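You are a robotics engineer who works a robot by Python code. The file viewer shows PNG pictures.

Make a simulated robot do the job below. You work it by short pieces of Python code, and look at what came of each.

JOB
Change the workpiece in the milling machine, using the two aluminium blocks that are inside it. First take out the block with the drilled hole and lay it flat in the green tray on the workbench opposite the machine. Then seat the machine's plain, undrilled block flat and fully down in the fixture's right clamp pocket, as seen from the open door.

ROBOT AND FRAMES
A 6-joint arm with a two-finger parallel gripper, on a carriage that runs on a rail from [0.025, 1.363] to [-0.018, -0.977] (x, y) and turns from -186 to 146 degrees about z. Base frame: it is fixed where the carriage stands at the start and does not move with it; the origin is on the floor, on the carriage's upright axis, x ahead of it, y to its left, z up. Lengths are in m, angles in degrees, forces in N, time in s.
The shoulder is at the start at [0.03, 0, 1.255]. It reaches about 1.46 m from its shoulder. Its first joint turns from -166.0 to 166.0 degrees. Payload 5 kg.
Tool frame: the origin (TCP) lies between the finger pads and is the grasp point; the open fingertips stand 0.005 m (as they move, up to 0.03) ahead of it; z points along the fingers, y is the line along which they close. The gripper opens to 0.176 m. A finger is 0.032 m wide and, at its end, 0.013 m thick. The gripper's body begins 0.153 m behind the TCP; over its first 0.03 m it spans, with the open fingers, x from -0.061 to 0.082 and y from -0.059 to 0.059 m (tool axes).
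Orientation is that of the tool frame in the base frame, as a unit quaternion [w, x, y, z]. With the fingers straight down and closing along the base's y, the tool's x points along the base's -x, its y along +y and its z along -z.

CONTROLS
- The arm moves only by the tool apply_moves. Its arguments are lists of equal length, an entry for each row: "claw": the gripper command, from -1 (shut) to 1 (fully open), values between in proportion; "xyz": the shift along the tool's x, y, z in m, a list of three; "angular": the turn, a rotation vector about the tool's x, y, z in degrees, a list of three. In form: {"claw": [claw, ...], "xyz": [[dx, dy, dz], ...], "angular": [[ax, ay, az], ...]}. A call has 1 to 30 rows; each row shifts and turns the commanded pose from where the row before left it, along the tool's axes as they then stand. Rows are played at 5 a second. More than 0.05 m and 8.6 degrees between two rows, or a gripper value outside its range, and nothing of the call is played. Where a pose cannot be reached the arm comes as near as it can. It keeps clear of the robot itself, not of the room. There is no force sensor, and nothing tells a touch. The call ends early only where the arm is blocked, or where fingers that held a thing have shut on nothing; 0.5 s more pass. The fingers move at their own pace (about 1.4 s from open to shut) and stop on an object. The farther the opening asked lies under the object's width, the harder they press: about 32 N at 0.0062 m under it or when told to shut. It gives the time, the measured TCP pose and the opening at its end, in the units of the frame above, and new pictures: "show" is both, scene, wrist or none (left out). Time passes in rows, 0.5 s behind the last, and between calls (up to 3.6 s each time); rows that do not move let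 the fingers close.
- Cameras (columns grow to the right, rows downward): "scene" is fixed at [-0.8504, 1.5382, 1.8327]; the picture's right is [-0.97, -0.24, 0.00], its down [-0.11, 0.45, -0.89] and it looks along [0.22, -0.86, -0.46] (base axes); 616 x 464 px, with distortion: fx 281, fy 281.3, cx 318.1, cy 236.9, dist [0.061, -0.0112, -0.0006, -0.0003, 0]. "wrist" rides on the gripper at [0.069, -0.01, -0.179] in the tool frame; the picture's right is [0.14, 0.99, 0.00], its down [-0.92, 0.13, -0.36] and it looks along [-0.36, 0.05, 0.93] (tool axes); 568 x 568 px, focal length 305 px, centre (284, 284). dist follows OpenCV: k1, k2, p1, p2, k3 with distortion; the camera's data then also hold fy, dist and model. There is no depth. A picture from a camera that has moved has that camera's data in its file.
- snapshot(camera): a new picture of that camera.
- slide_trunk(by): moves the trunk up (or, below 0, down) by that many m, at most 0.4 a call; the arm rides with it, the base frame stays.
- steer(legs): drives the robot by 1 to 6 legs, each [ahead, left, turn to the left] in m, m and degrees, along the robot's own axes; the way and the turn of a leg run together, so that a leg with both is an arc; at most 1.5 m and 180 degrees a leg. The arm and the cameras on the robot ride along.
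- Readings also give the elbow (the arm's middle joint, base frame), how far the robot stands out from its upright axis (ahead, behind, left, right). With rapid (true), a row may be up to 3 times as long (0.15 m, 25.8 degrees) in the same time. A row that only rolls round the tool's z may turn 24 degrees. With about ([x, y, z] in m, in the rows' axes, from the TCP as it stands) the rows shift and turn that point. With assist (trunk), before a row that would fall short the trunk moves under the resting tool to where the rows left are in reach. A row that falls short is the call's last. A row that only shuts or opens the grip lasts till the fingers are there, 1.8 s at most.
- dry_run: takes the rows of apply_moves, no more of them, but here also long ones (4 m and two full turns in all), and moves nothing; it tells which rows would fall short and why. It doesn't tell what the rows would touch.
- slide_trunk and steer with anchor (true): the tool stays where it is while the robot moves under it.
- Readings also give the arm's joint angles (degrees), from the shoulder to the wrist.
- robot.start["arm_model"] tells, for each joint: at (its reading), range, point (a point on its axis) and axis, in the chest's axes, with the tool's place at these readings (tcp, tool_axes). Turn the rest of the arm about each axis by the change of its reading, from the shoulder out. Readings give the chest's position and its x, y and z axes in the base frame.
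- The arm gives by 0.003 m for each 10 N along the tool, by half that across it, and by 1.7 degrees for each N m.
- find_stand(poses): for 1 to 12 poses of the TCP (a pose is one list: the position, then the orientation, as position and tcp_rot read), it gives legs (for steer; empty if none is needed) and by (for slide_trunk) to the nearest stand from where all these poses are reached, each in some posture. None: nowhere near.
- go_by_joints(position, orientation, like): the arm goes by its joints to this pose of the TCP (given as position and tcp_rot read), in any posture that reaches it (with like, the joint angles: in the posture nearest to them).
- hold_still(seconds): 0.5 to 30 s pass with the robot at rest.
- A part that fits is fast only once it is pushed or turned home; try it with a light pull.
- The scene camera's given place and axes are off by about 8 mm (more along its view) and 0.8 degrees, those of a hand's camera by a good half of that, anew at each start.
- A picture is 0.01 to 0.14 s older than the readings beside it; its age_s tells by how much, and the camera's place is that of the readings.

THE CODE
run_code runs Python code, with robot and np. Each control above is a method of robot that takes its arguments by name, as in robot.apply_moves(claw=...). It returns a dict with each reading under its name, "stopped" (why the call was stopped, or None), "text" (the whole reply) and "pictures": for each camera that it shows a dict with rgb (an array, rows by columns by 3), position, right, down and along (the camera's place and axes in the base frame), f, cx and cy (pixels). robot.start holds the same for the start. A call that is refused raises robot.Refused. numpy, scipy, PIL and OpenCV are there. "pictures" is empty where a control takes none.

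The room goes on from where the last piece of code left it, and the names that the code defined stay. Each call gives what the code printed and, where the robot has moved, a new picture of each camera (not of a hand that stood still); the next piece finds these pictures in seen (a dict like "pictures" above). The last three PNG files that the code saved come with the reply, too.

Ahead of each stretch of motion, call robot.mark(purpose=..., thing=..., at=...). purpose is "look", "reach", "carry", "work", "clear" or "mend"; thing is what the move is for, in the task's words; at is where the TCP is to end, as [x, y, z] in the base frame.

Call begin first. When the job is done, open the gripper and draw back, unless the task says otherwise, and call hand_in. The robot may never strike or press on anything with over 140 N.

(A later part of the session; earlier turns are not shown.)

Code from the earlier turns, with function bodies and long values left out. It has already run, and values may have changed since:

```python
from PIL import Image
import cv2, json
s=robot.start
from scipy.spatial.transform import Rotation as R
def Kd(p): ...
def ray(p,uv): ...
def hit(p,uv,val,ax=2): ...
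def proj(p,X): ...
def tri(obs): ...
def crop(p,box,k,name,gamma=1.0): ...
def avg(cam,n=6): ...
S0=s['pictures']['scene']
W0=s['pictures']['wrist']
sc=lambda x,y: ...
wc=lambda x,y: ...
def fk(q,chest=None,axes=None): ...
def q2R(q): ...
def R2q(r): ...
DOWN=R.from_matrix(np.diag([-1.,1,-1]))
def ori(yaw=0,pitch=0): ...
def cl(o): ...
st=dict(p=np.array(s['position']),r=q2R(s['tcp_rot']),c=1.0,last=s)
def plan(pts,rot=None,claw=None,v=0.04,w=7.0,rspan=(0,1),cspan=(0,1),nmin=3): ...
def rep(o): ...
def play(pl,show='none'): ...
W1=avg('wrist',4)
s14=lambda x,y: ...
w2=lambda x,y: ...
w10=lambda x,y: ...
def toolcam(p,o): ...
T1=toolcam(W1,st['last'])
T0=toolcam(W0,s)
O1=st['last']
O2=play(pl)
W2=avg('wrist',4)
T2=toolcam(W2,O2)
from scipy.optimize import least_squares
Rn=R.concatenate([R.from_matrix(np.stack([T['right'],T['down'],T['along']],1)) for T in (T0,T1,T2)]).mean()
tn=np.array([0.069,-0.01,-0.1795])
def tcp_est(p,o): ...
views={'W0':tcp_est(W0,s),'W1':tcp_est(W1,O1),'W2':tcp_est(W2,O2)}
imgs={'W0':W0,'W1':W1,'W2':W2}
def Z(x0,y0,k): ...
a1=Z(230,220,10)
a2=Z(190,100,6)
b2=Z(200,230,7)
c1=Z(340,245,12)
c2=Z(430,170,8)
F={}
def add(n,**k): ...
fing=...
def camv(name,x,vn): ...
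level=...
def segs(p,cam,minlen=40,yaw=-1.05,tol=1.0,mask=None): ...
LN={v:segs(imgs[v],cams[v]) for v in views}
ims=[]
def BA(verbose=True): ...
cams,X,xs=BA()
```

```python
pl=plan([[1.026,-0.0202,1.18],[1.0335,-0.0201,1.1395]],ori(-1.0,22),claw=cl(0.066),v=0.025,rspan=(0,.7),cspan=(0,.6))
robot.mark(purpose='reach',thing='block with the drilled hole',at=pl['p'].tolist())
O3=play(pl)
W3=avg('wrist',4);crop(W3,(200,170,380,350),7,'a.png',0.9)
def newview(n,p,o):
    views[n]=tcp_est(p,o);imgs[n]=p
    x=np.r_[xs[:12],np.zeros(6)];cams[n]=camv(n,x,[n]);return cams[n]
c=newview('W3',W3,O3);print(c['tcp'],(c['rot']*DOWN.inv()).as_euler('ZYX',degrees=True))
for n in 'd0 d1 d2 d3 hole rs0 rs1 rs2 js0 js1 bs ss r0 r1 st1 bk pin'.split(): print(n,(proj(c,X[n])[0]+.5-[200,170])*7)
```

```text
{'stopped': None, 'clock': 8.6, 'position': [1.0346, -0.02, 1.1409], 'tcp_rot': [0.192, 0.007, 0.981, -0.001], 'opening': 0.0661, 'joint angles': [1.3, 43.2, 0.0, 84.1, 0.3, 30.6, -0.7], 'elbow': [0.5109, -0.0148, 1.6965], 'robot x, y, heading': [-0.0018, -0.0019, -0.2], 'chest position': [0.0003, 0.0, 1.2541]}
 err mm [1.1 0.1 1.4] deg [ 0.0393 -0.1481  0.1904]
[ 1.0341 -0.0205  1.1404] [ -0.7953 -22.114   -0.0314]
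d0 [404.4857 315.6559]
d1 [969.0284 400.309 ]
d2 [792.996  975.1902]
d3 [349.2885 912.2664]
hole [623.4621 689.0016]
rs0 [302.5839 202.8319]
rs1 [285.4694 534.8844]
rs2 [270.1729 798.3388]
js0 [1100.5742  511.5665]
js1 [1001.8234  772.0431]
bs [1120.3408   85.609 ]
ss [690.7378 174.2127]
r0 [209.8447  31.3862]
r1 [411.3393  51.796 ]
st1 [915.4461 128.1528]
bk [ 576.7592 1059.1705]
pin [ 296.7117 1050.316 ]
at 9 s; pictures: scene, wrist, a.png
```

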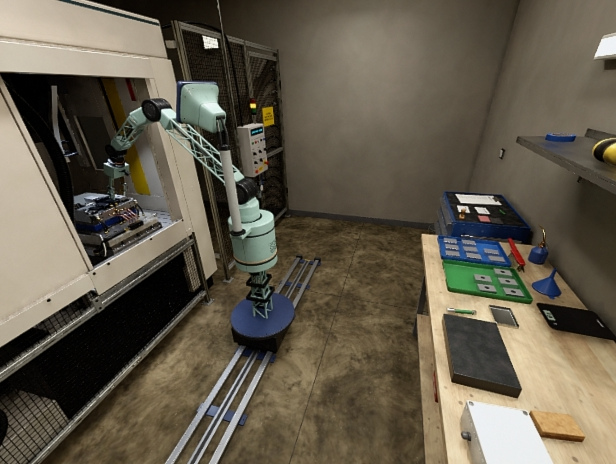

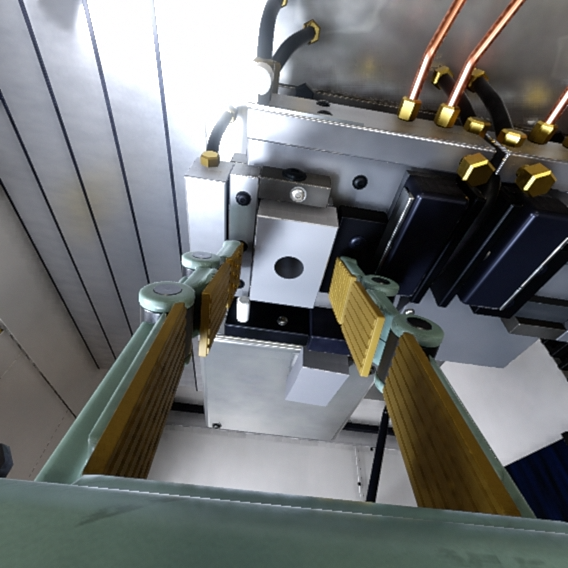

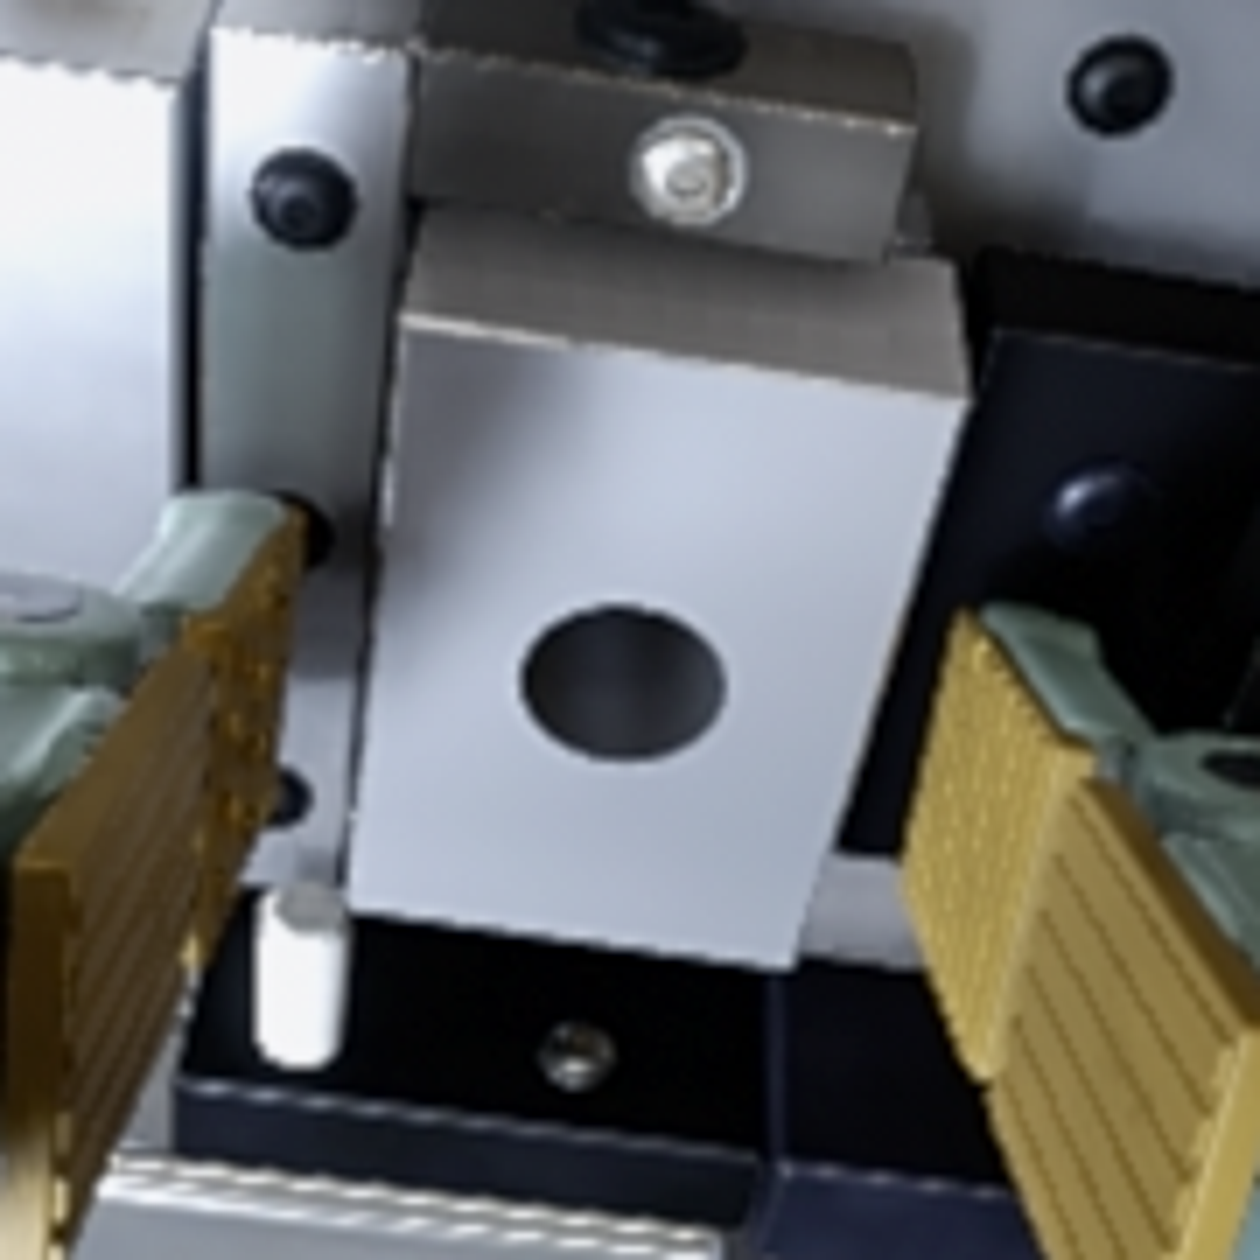

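```python
a3=Z(200,170,7)
for n,u in dict(d0=(402,318),d1=(970,402),d2=(793,969),d3=(349,908),hole=(623,684),rs0=(303,199),js0=(1101,508),bs=(1119,85),ss=(688,172),r0=(212,34),r1=(410,56),st1=(915,129),bk=(576,1056),pin=(297,1046)).items(): add(n,W3=a3(*u))
fing.append((0.0661,[(1,-1,a3(307,507)),(-1,-1,a3(276,790)),(1,1,a3(962,611)),(-1,1,a3(898,885))]))
def grip(c,n=1):
    o=robot.apply_moves(claw=[c]*n,xyz=[[0,0,0]]*n,angular=[[0,0,0]]*n);st['c']=c;st['last']=o;rep(o);return o
robot.mark(purpose='reach',thing='block with the drilled hole',at=st['p'].tolist())
O4=grip(cl(0.038))
W4=avg('wrist',4);crop(W4,(200,170,380,350),7,'a.png',0.9)
c=newview('W4',W4,O4);print(c['tcp'],(c['rot']*DOWN.inv()).as_euler('ZYX',degrees=True))
```

```text
{'stopped': None, 'clock': 9.3, 'position': [1.0346, -0.02, 1.141], 'tcp_rot': [0.193, 0.011, 0.981, -0.002], 'opening': 0.05, 'joint angles': [1.2, 43.1, 0.0, 84.1, -0.1, 30.6, 0.2], 'elbow': [0.5109, -0.0148, 1.6965], 'robot x, y, heading': [-0.0018, -0.0019, -0.2], 'chest position': [0.0004, 0.0, 1.2541]}
[ 1.0345 -0.0207  1.1417] [ -1.2928 -22.2029  -0.038 ]
at 9 s; pictures: scene, wrist, a.png
```

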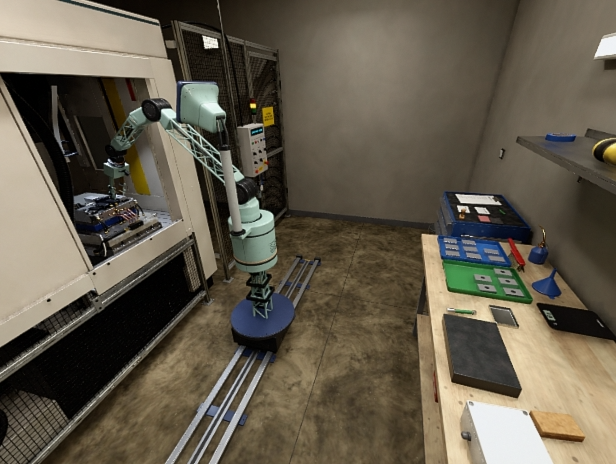

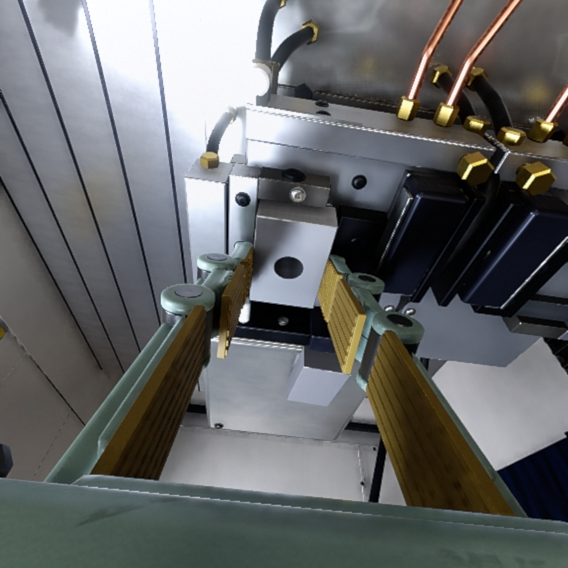

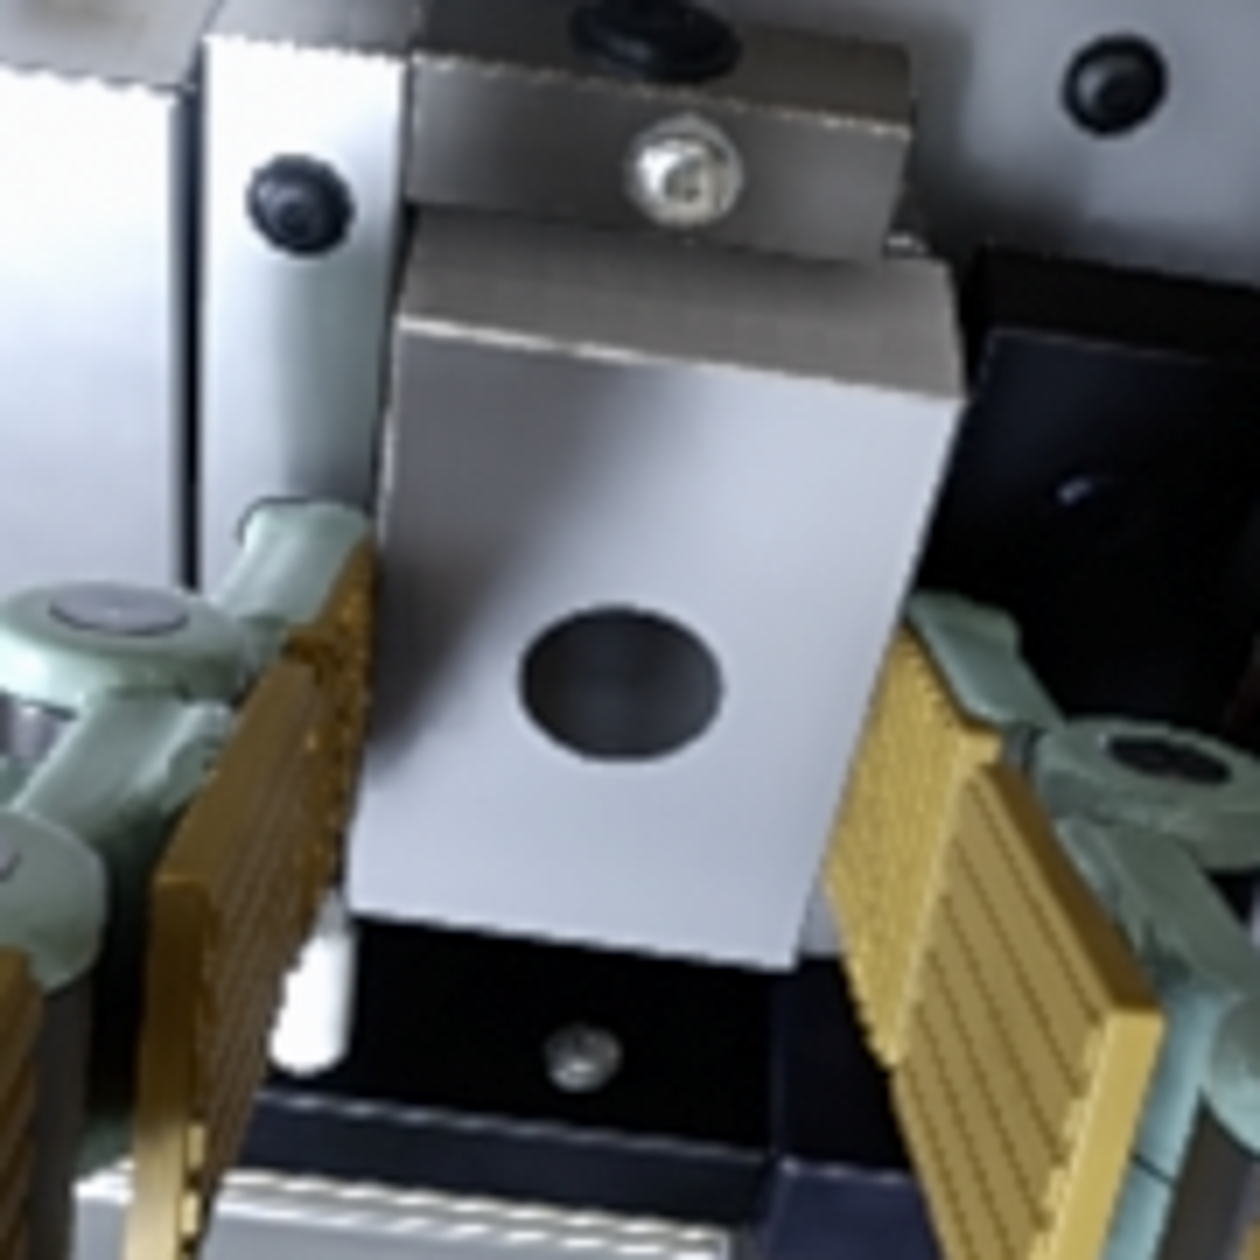

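```python
S3=avg('scene',10);cS=dict(cams['S']);cS['rgb']=S3['rgb']
crop(S3,(435,250,540,312),12,'a.png');crop(S3,(380,130,616,400),5,'b.png',0.6)
for z in (0.8,0.85,0.9,.95):
  print(z,[hit(cS,(400+u/6-.5,180+v/6-.5),z) for u,v in [(258,480),(690,528),(795,715),(292,645),(130,325)]])
for pit in (22,30,36):
  for x in (-1.27,-1.29,-1.31,-1.33,-1.35):
    print(pit,x,robot.find_stand(poses=[[x,0.05,0.93]+R2q(ori(179,pit))])['text'].replace('\n',' '))
```

```text
0.8 [array([-1.2641, -0.2514,  0.8   ]), array([-1.6883, -0.2667,  0.8   ]), array([-1.674 ,  0.0483,  0.8   ]), array([-1.2568,  0.0585,  0.8   ]), array([-1.1509, -0.6181,  0.8   ])]
0.85 [array([-1.2441, -0.1647,  0.85  ]), array([-1.6477, -0.1792,  0.85  ]), array([-1.6341,  0.1205,  0.85  ]), array([-1.2371,  0.1302,  0.85  ]), array([-1.1363, -0.5136,  0.85  ])]
0.9 [array([-1.2241, -0.0779,  0.9   ]), array([-1.6071, -0.0917,  0.9   ]), array([-1.5942,  0.1927,  0.9   ]), array([-1.2174,  0.2019,  0.9   ]), array([-1.1218, -0.4091,  0.9   ])]
0.95 [array([-1.204 ,  0.0088,  0.95  ]), array([-1.5666, -0.0042,  0.95  ]), array([-1.5543,  0.265 ,  0.95  ]), array([-1.1977,  0.2737,  0.95  ]), array([-1.1072, -0.3046,  0.95  ])]
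22 -1.27 legs: None by: None
22 -1.29 legs: None by: None
22 -1.31 legs: None by: None
22 -1.33 legs: None by: None
22 -1.35 legs: None by: None
30 -1.27 legs: None by: None
30 -1.29 legs: None by: None
30 -1.31 legs: None by: None
30 -1.33 legs: None by: None
30 -1.35 legs: None by: None
36 -1.27 legs: None by: None
36 -1.29 legs: None by: None
36 -1.31 legs: None by: None
36 -1.33 legs: None by: None
36 -1.35 legs: None by: None
at 9 s; pictures: scene, wrist, a.png, b.png
```

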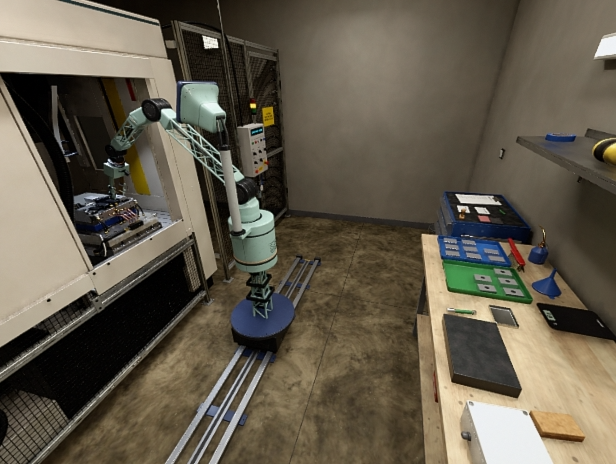

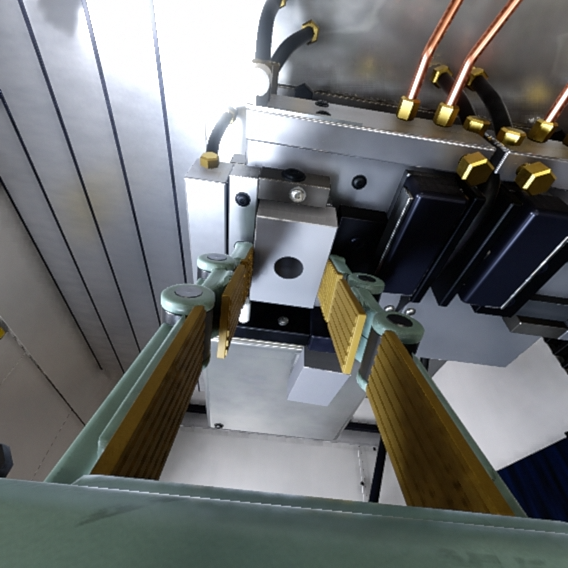

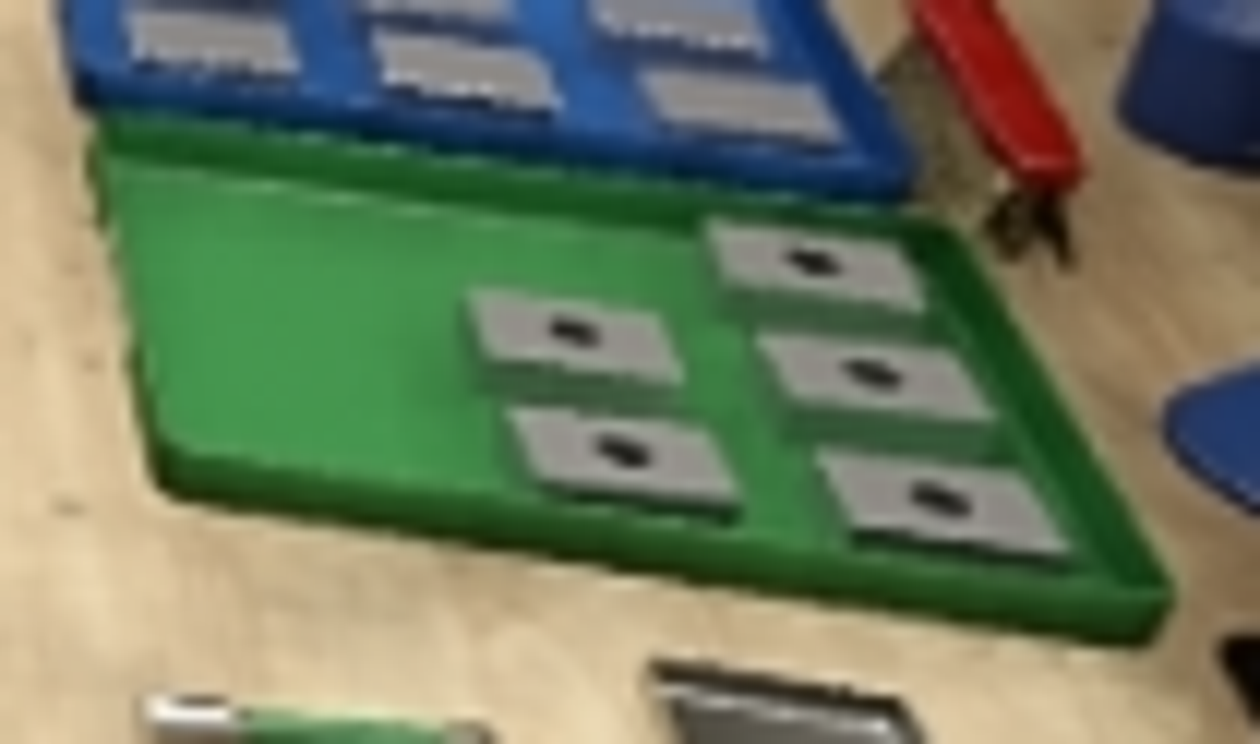

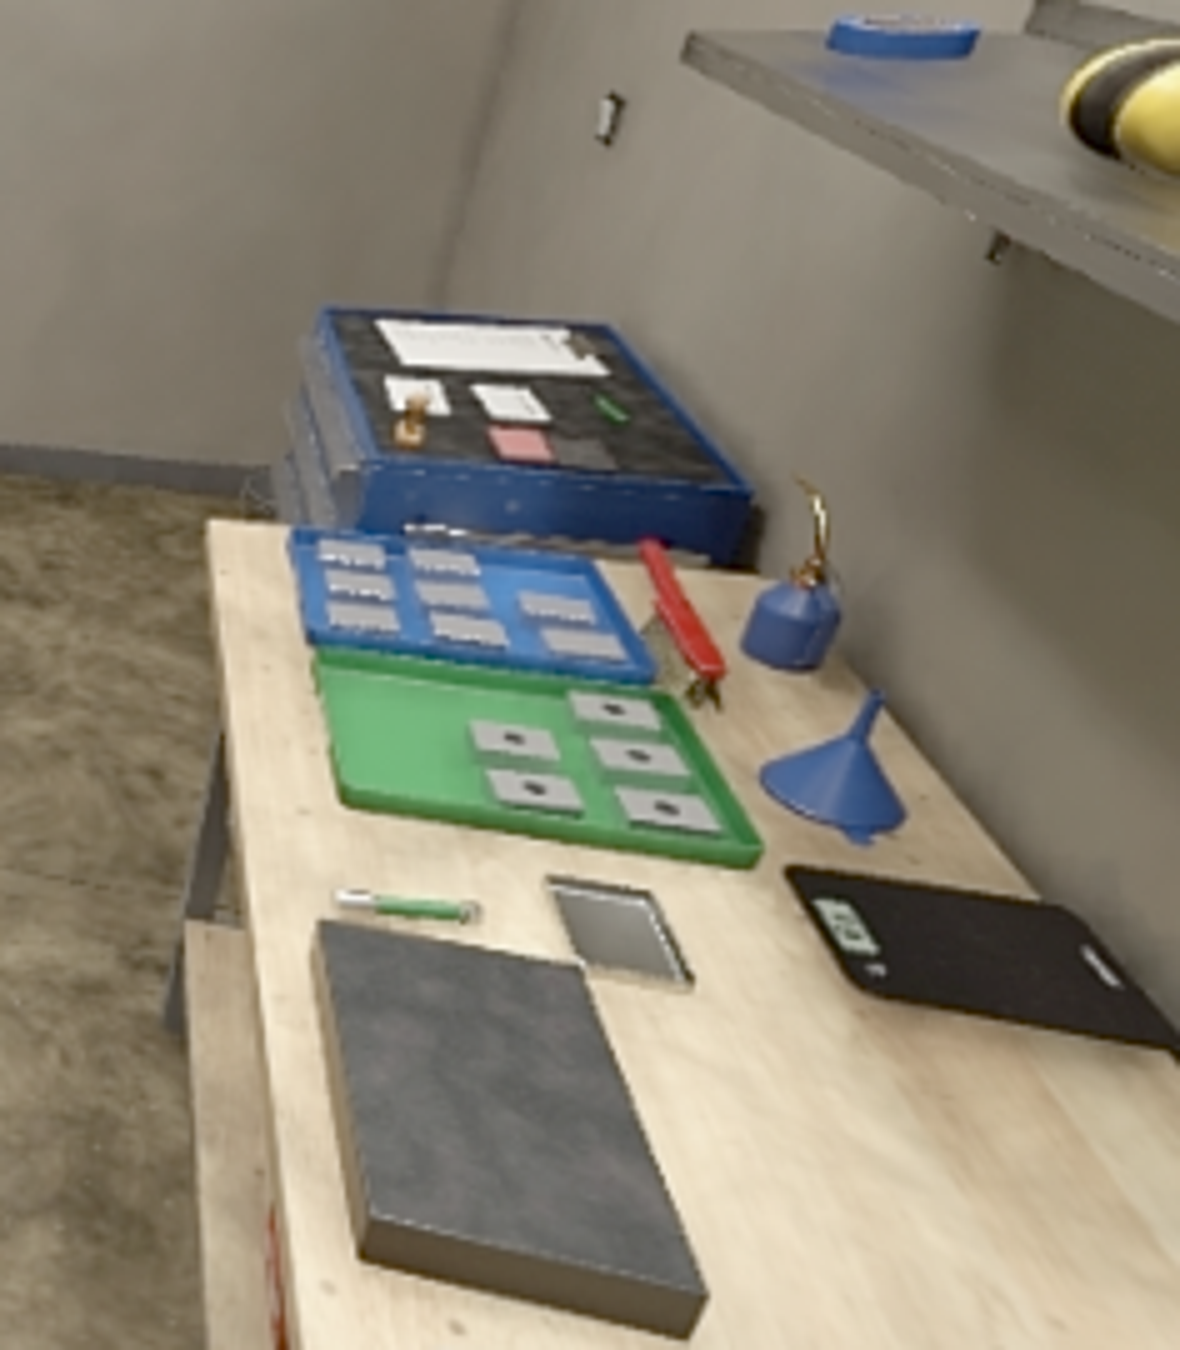

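```python
t12=Z(435,250,12)
B=[[(468,290),(652,304),(686,384),(492,366)],[(506,408),(706,421),(742,503),(540,482)],[(706,221),(892,238),(929,311),(738,287)],[(758,334),(955,347),(1000,419),(800,405)],[(820,455),(1022,470),(1075,553),(858,528)]]
for z in (0.85,0.9,0.95):
    E=[]
    for b in B:
        C=np.array([hit(cS,t12(*u),z) for u in b]);E.append(np.linalg.norm(np.roll(C,-1,0)-C,axis=1))
    print(z,np.mean(E,0),[hit(cS,t12(*u),z)[:2] for u in [(574,331),(625,452),(815,262),(875,373),(940,499)]])
print('leg foot',hit(cS,(380+175/5,130+1030/5),0))
def dry_to(p,r):
    return robot.dry_run(claw=[st['c']],xyz=[st['r'].inv().apply(np.array(p)-st['p']).tolist()],angular=[np.degrees((st['r'].inv()*r).as_rotvec()).tolist()])['text']
for pit in (22,30,36,42):
  for x in (1.25,1.27,1.29,1.31,1.33,1.35,1.37):
    print(pit,x,dry_to([x,0,0.93],ori(0,pit))[:150].replace('\n',' '))
```

```text
0.85 [0.0846 0.0623 0.0832 0.0584] [array([-1.4392, -0.0205]), array([-1.4379,  0.0766]), array([-1.5665, -0.1151]), array([-1.565 , -0.0204]), array([-1.5621,  0.077 ])]
0.9 [0.0803 0.0592 0.0789 0.0554] [array([-1.4092,  0.0589]), array([-1.408,  0.151]), array([-1.53  , -0.0309]), array([-1.5286,  0.0591]), array([-1.5259,  0.1515])]
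0.95 [0.076  0.056  0.0747 0.0524] [array([-1.3792,  0.1383]), array([-1.3781,  0.2255]), array([-1.4936,  0.0533]), array([-1.4923,  0.1385]), array([-1.4897,  0.2259])]
leg foot [-1.2105 -0.3193  0.    ]
22 1.25 every row is in reach
22 1.27 every row is in reach
22 1.29 would fall short: row 1 (row 1: the arm is stretched; short by 0.016 m and 0.0 degrees; no clear posture reaches the last pose from here; it does with
22 1.31 would fall short: row 1 (row 1: the arm is stretched; short by 0.039 m and 0.0 degrees; no clear posture reaches the last pose from here; it does with
22 1.33 would fall short: row 1 (row 1: the arm is stretched; short by 0.065 m and 0.0 degrees; no clear posture reaches the last pose from here; it does with
22 1.35 would fall short: row 1 (row 1: the arm is stretched; short by 0.087 m and 0.0 degrees; no clear posture reaches the last pose from here; with assist 
22 1.37 would fall short: row 1 (row 1: the arm is stretched; short by 0.109 m and 0.0 degrees; no clear posture reaches the last pose from here; with assist 
30 1.25 every row is in reach
30 1.27 every row is in reach
30 1.29 every row is in reach
30 1.31 every row is in reach
30 1.33 would fall short: row 1 (row 1: the arm is stretched; short by 0.014 m and 0.0 degrees; no clear posture reaches the last pose from here; it does with
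30 1.35 would fall short: row 1 (row 1: the arm is stretched; short by 0.041 m and 1.0 degrees; no clear posture reaches the last pose from here; it does with
30 1.37 would fall short: row 1 (row 1: the arm is stretched; short by 0.068 m and 1.0 degrees; no clear posture reaches the last pose from here; with assist 
36 1.25 every row is in reach
36 1.27 every row is in reach
36 1.29 every row is in reach
36 1.31 every row is in reach
36 1.33 every row is in reach
36 1.35 every row is in reach
36 1.37 would fall short: row 1 (row 1: the arm is stretched; short by 0.031 m and 1.0 degrees; no clear posture reaches the last pose from here; with assist 
42 1.25 every row is in reach
42 1.27 every row is in reach
42 1.29 every row is in reach
42 1.31 every row is in reach
42 1.33 every row is in reach
42 1.35 every row is in reach
42 1.37 every row is in reach
at 9 s; pictures: scene, wrist
```

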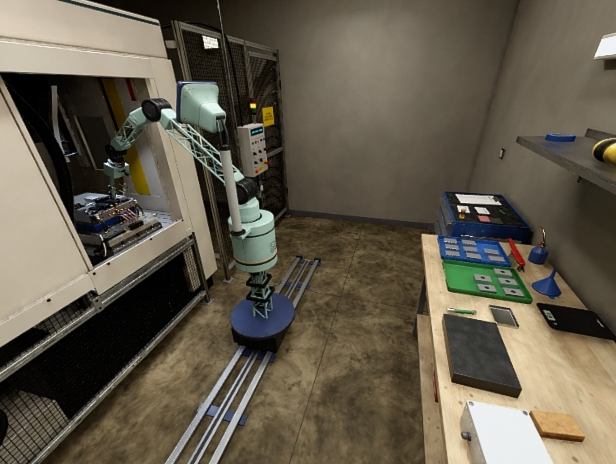

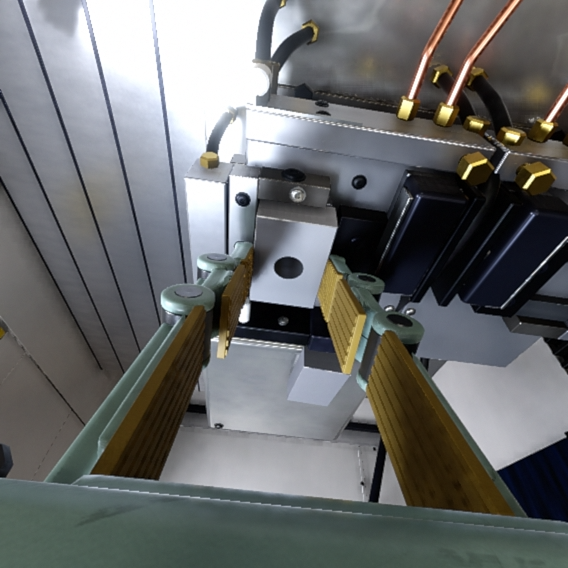

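```python
a4=Z(200,170,7)
for n,u in dict(rs0=(300,204),bs=(1115,84),ss=(685,173),r0=(206,39),r1=(405,60),st1=(911,129),bk=(582,1056)).items(): add(n,W4=a4(*u))
Pgrasp=st['p'].copy()
pl=plan([Pgrasp+[0,0,0.06]],v=0.015)
robot.mark(purpose='carry',thing='block with the drilled hole',at=pl['p'].tolist())
O5=play(pl)
W5=avg('wrist',4);crop(W5,(200,130,380,310),7,'a.png',0.9)
c=newview('W5',W5,O5)
m=hit(cS,(238,233),1.07);print('mast',m,[hit(cS,uv,y,1) for uv in [(177,82),(178,121),(225,117)] for y in (m[1]-.12,m[1]+.15)])
```

```text
{'stopped': None, 'clock': 11.0, 'position': [1.0342, -0.0207, 1.1995], 'tcp_rot': [0.193, 0.011, 0.981, -0.002], 'opening': 0.05, 'joint angles': [1.1, 40.4, 0.0, 81.6, -0.1, 35.8, 0.3], 'elbow': [0.4849, -0.0092, 1.7204], 'robot x, y, heading': [-0.0018, -0.0019, -0.2], 'chest position': [0.0005, -0.0001, 1.2541]}
 err mm [ 0.7 -0.6  0. ] deg [ 0.0133 -0.2603 -0.2813]
mast [-0.0214  0.2111  1.07  ] [array([0.2662, 0.0911, 1.8397]), array([0.0579, 0.3611, 1.8382]), array([0.3135, 0.0911, 1.6559]), array([0.0964, 0.3611, 1.6887]), array([0.0246, 0.0911, 1.6871]), array([-0.1386,  0.3611,  1.7141])]
at 11 s; pictures: scene, wrist, a.png
```

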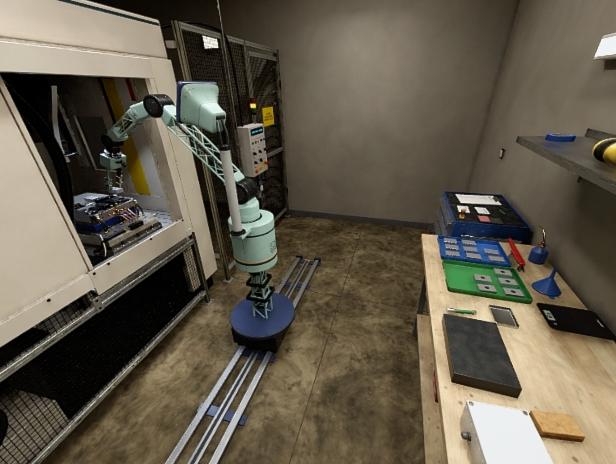

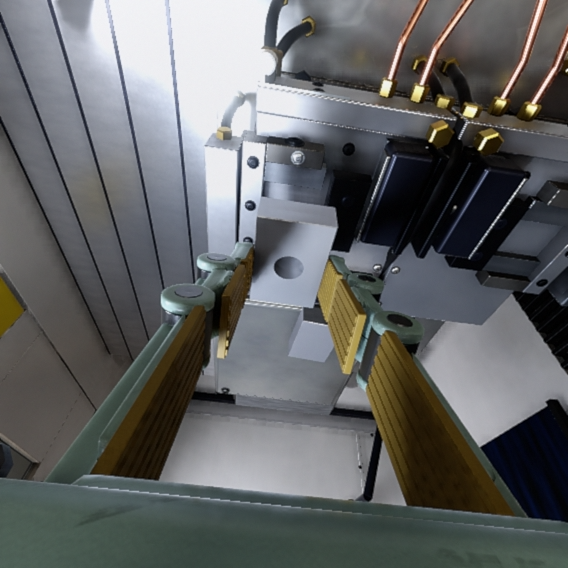

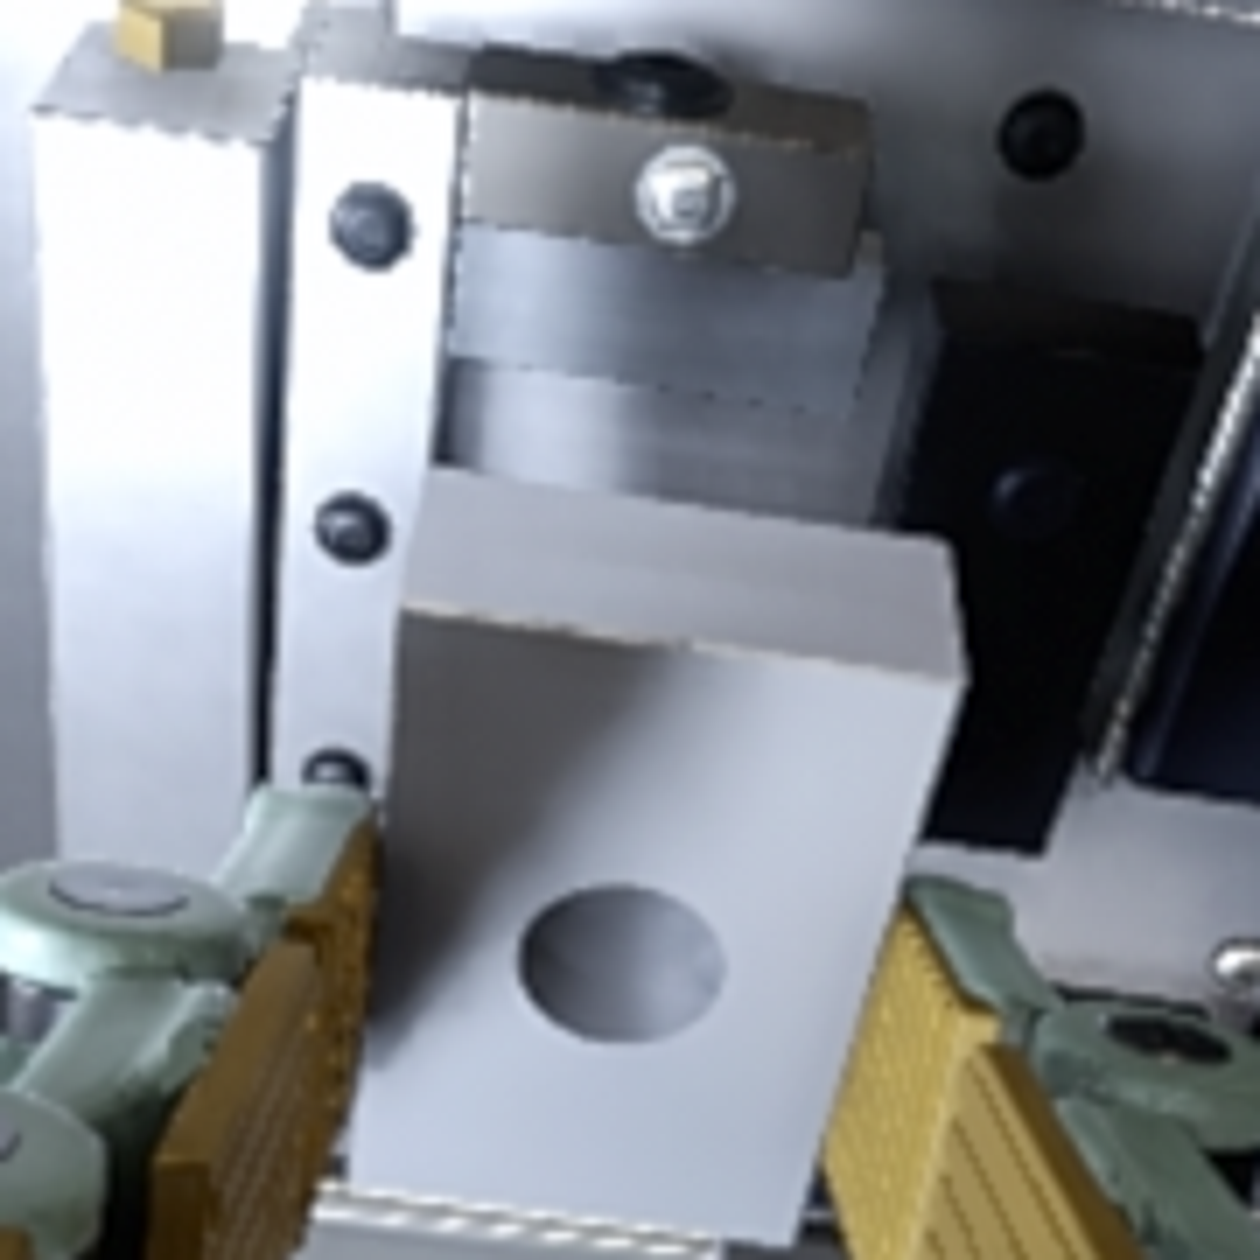

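```python
a5=Z(200,130,7)
for n,u in dict(rs0=(371,226),rs1=(352,528),bs=(1041,134),ss=(685,195),r0=(301,80),r1=(461,97),st1=(868,155),j2=(1042,856),o0=(33,110),o1=(264,143)).items(): add(n,W5=a5(*u))
pl=plan([[0.9,-0.02,1.22],[0.56,-0.02,1.23]],v=0.045)
d=robot.dry_run(**pl['rows'])['text'];print(d)
if d.startswith('every'):
    robot.mark(purpose='carry',thing='block with the drilled hole',at=pl['p'].tolist())
    O6=play(pl);print(O6['stands out'])
    W6=avg('wrist',3)
    if not O6['stopped'] and O6['opening']>0.045:
        robot.mark(purpose='carry',thing='block with the drilled hole',at=[-0.56,0.02,1.23])
        O7=robot.steer(legs=[[0,0,-180]]);print(O7['text'])
```

```text
every row is in reach
{'stopped': None, 'clock': 14.1, 'position': [0.5606, -0.0196, 1.2305], 'tcp_rot': [0.189, 0.009, 0.982, -0.001], 'opening': 0.05, 'joint angles': [2.7, 4.9, 0.0, 140.0, 3.2, 13.3, -4.7], 'elbow': [0.1289, -0.0063, 1.9011], 'robot x, y, heading': [-0.0018, -0.0019, -0.2], 'chest position': [0.0007, 0.0, 1.2541]}
 err mm [0.6 0.4 0.5] deg [ 0.0861  0.2109 -0.0342]
[0.588, 0.247, 1.595, 1.209]
clock: 21.6
position: [-0.5596, 0.0213, 1.2308]
tcp_rot: [0.0, 0.981, -0.01, -0.192]
opening: 0.05
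joint angles: [2.7, 4.8, 0.0, 140.1, 3.8, 13.0, -5.2]
elbow: [-0.128, 0.0053, 1.9002]
trunk travel left (down, up): [-0.222, 0.128]
robot x, y, heading: [-0.0026, 0.0035, 179.9]
stands out: [0.588, 0.247, 1.209, 1.595]
chest position: [0.0003, 0.0001, 1.2541]
chest axes: [[-1.0, 0.0033, -0.0001], [-0.0033, -1.0, 0.0001], [-0.0001, 0.0001, 1.0]]
at 22 s; pictures: scene, wrist
```

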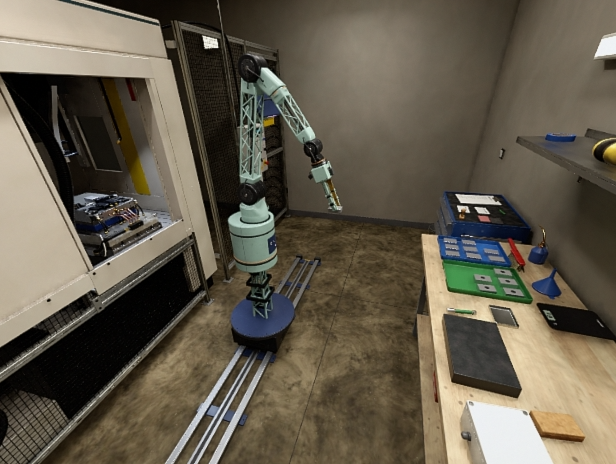

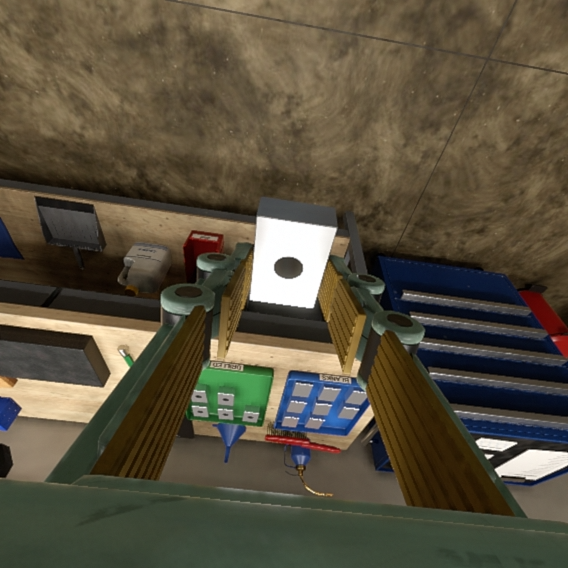

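```python
W7=avg('wrist',5);c7=newview('W7',W7,O7);print(c7['tcp'],(c7['rot']*DOWN.inv()).as_euler('ZYX',degrees=True))
crop(W7,(175,345,295,440),11,'a.png')
crop(W6,(190,290,370,440),7,'b.png',0.8)
def carry_frame(oa,ob):
    Ra=R.from_matrix(np.array(oa['chest axes']).T);Rb=R.from_matrix(np.array(ob['chest axes']).T);dR=Rb*Ra.inv()
    st['p']=dR.apply(st['p']-np.array(oa['chest position']))+np.array(ob['chest position']);st['r']=dR*st['r'];st['last']=ob
carry_frame(O6,O7);print(st['p'],(st['r']*DOWN.inv()).as_euler('ZYX',degrees=True))
```

```text
[-0.5606  0.0215  1.2311] [178.7619 -22.1189   0.2318]
[-0.5589  0.0219  1.2301] [178.8085 -22.0113   0.0064]
at 22 s; pictures: a.png, b.png
```

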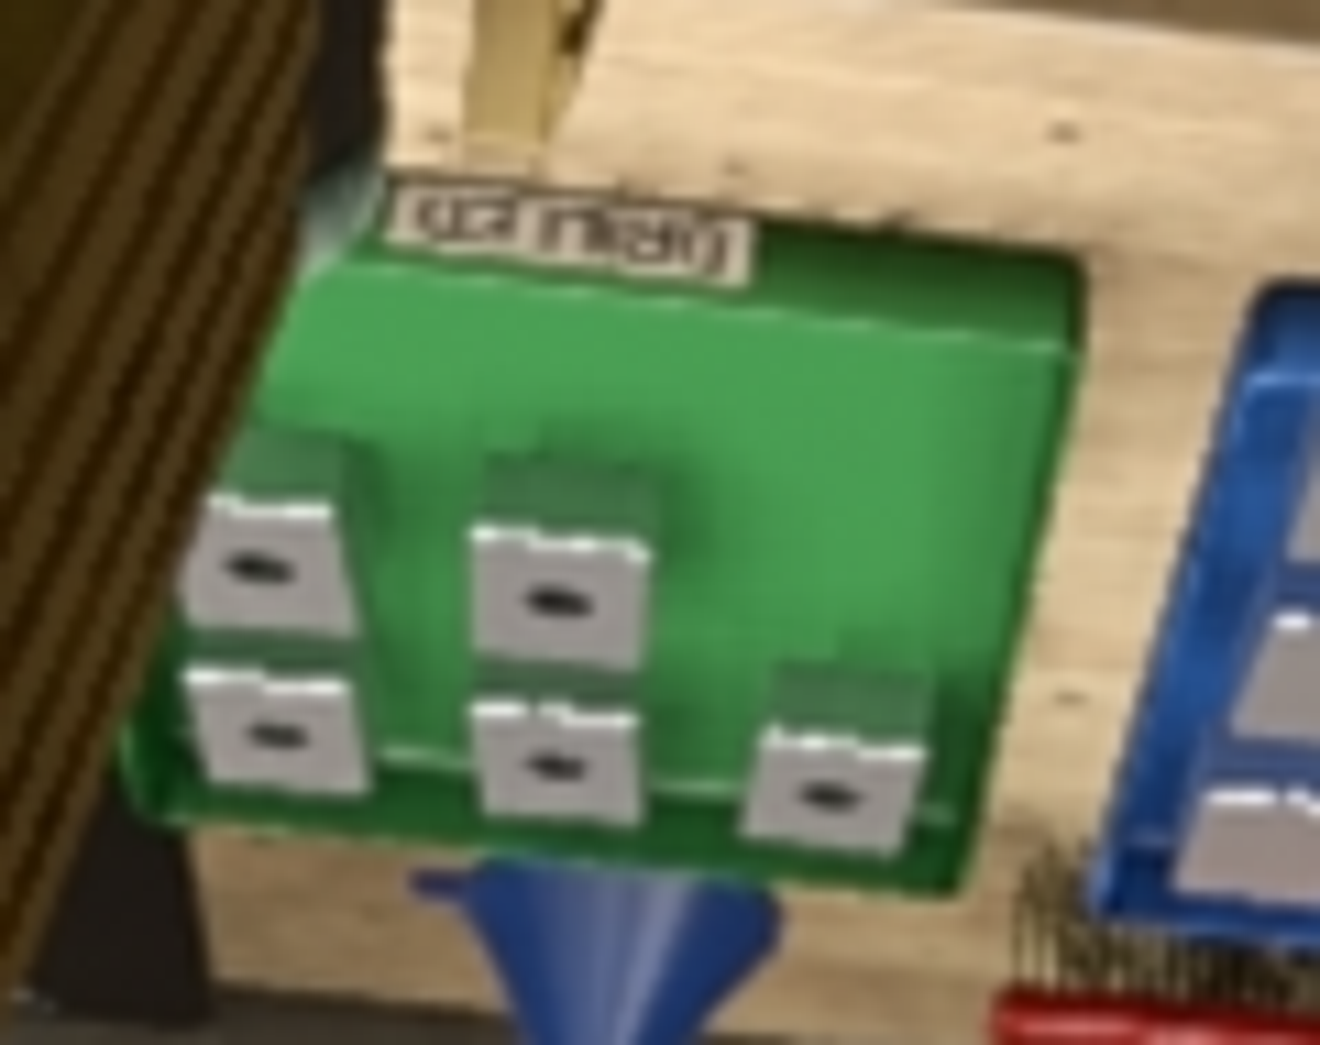

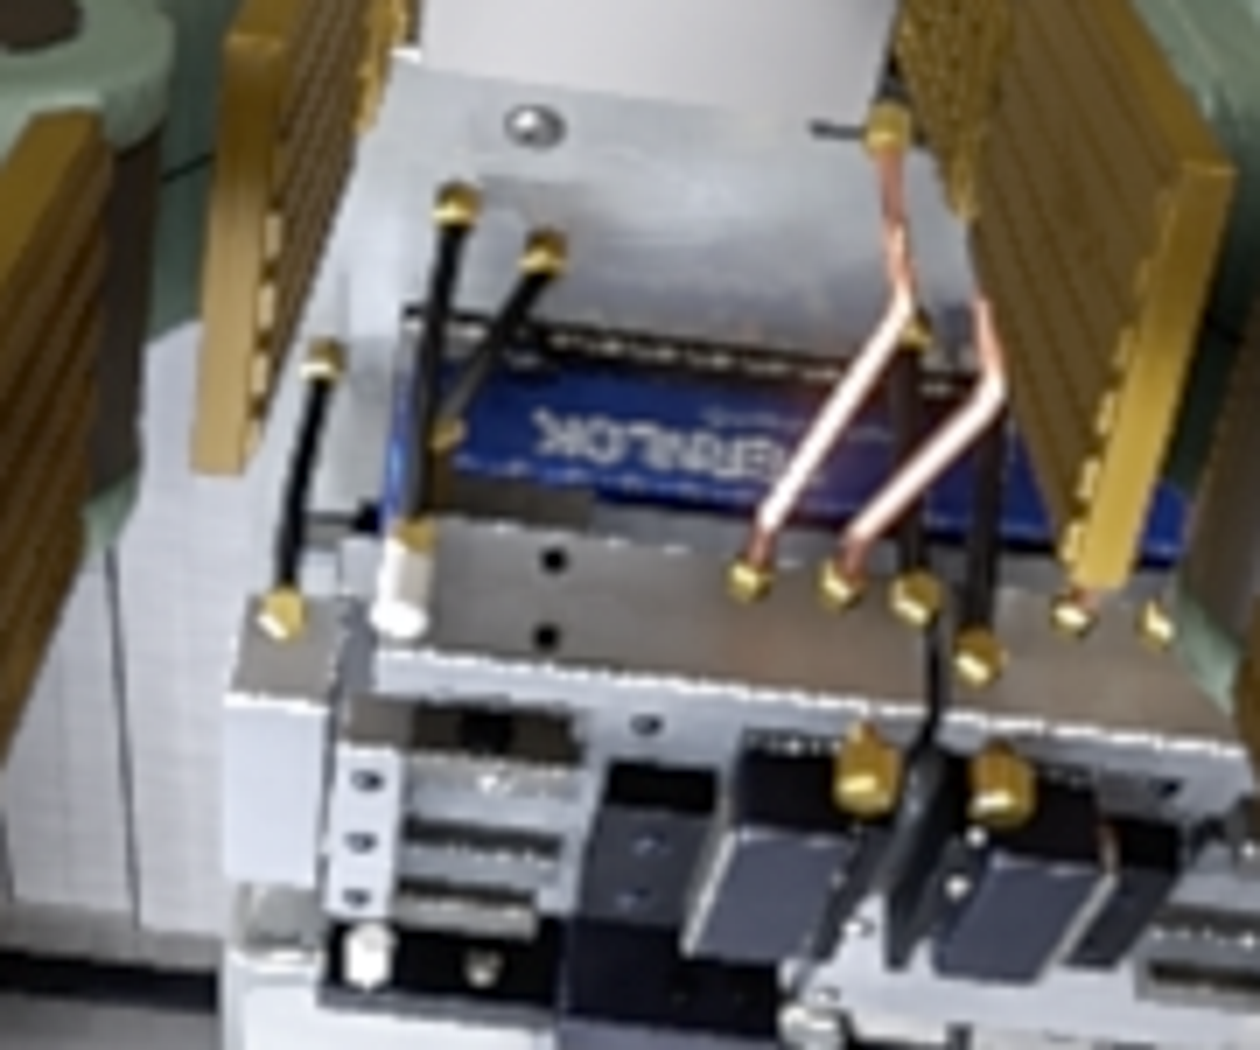

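```python
a7=Z(175,345,11)
for n,u,v in [('t0',(574,331),(559,602)),('t1',(625,452),(260,568)),('t2',(815,262),(829,796)),('t3',(875,373),(555,766)),('t4',(940,499),(277,735))]:
    add(n,S=t12(*u),W7=a7(*v));print(n,tri([(cS,t12(*u)),(c7,a7(*v))]))
level.append(['t0','t1','t2','t3','t4'])
for z in (0.88,0.89,0.9,0.91):
    b=[hit(c7,a7(*u),z) for u in [(780,210),(1050,248)]];print(z,b,hit(c7,a7(900,322),b[0][0]-.003,0),hit(c7,a7(1070,355),z+.03))
print('shelf',[hit(cS,(517,137),x,0) for x in (-1.5,-1.6,-1.65)])
# block thickness from the held block
c5=cams['W5'];top=hit(c5,a5(967,682),1.1188+c5['tcp'][2]-cams['W4']['tcp'][2]);print(top,hit(c5,a5(946,536),top[0],0))
```

```text
t0 (array([-1.3813,  0.1269,  0.9344]), [0.0079, 0.0079])
t1 (array([-1.3807,  0.213 ,  0.9334]), [0.0078, 0.0078])
t2 (array([-1.4958,  0.0438,  0.935 ]), [0.0087, 0.0087])
t3 (array([-1.4943,  0.1296,  0.9349]), [0.0088, 0.0088])
t4 (array([-1.4925,  0.216 ,  0.9343]), [0.0084, 0.0084])
0.88 [array([-1.2349,  0.0769,  0.88  ]), array([-1.2395,  0.003 ,  0.88  ])] [-1.2379  0.0409  0.9077] [-1.2416 -0.005   0.91  ]
0.89 [array([-1.2185,  0.076 ,  0.89  ]), array([-1.2229,  0.0036,  0.89  ])] [-1.2215  0.0408  0.9171] [-1.2239 -0.0042  0.92  ]
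0.9 [array([-1.202 ,  0.0751,  0.9   ]), array([-1.2064,  0.0042,  0.9   ])] [-1.205   0.0406  0.9265] [-1.2063 -0.0034  0.93  ]
0.91 [array([-1.1856,  0.0742,  0.91  ]), array([-1.1898,  0.0048,  0.91  ])] [-1.1886  0.0404  0.9359] [-1.1886 -0.0026  0.94  ]
shelf [array([-1.5   , -0.3552,  1.5741]), array([-1.6   , -0.6469,  1.5344]), array([-1.65  , -0.7928,  1.5146])]
[1.0017 0.0064 1.1776] [1.0017 0.0063 1.152 ]
at 22 s; pictures: none, as the robot has not moved
```

```python
pl=plan([[-1.05,0.09,1.13],[-1.258,0.118,1.015]],ori(179,22.2),v=0.045)
d=robot.dry_run(**pl['rows'])['text'];print(d)
if d.startswith('every'):
    robot.mark(purpose='carry',thing='block with the drilled hole',at=pl['p'].tolist())
    O8=play(pl)
    W8=avg('wrist',5);c8=newview('W8',W8,O8);print(c8['tcp'],(c8['rot']*DOWN.inv()).as_euler('ZYX',degrees=True))
    crop(W8,(120,120,470,440),4,'a.png')
```

```text
every row is in reach
{'stopped': None, 'clock': 26.8, 'position': [-1.2598, 0.1182, 1.0181], 'tcp_rot': [-0.001, 0.981, -0.009, -0.194], 'opening': 0.05, 'joint angles': [5.9, 75.3, 0.0, 26.4, 2.5, 56.2, -5.9], 'elbow': [-0.6676, 0.0652, 1.3786], 'robot x, y, heading': [-0.0026, 0.0035, 180.0], 'chest position': [0.0004, 0.0001, 1.2541]}
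 err mm [-1.8  0.2  3.1] deg [-0.0846  0.1734 -0.0341]
[-1.2599  0.1181  1.0176] [178.9036 -22.2502   0.1446]
at 27 s; pictures: scene, wrist, a.png
```

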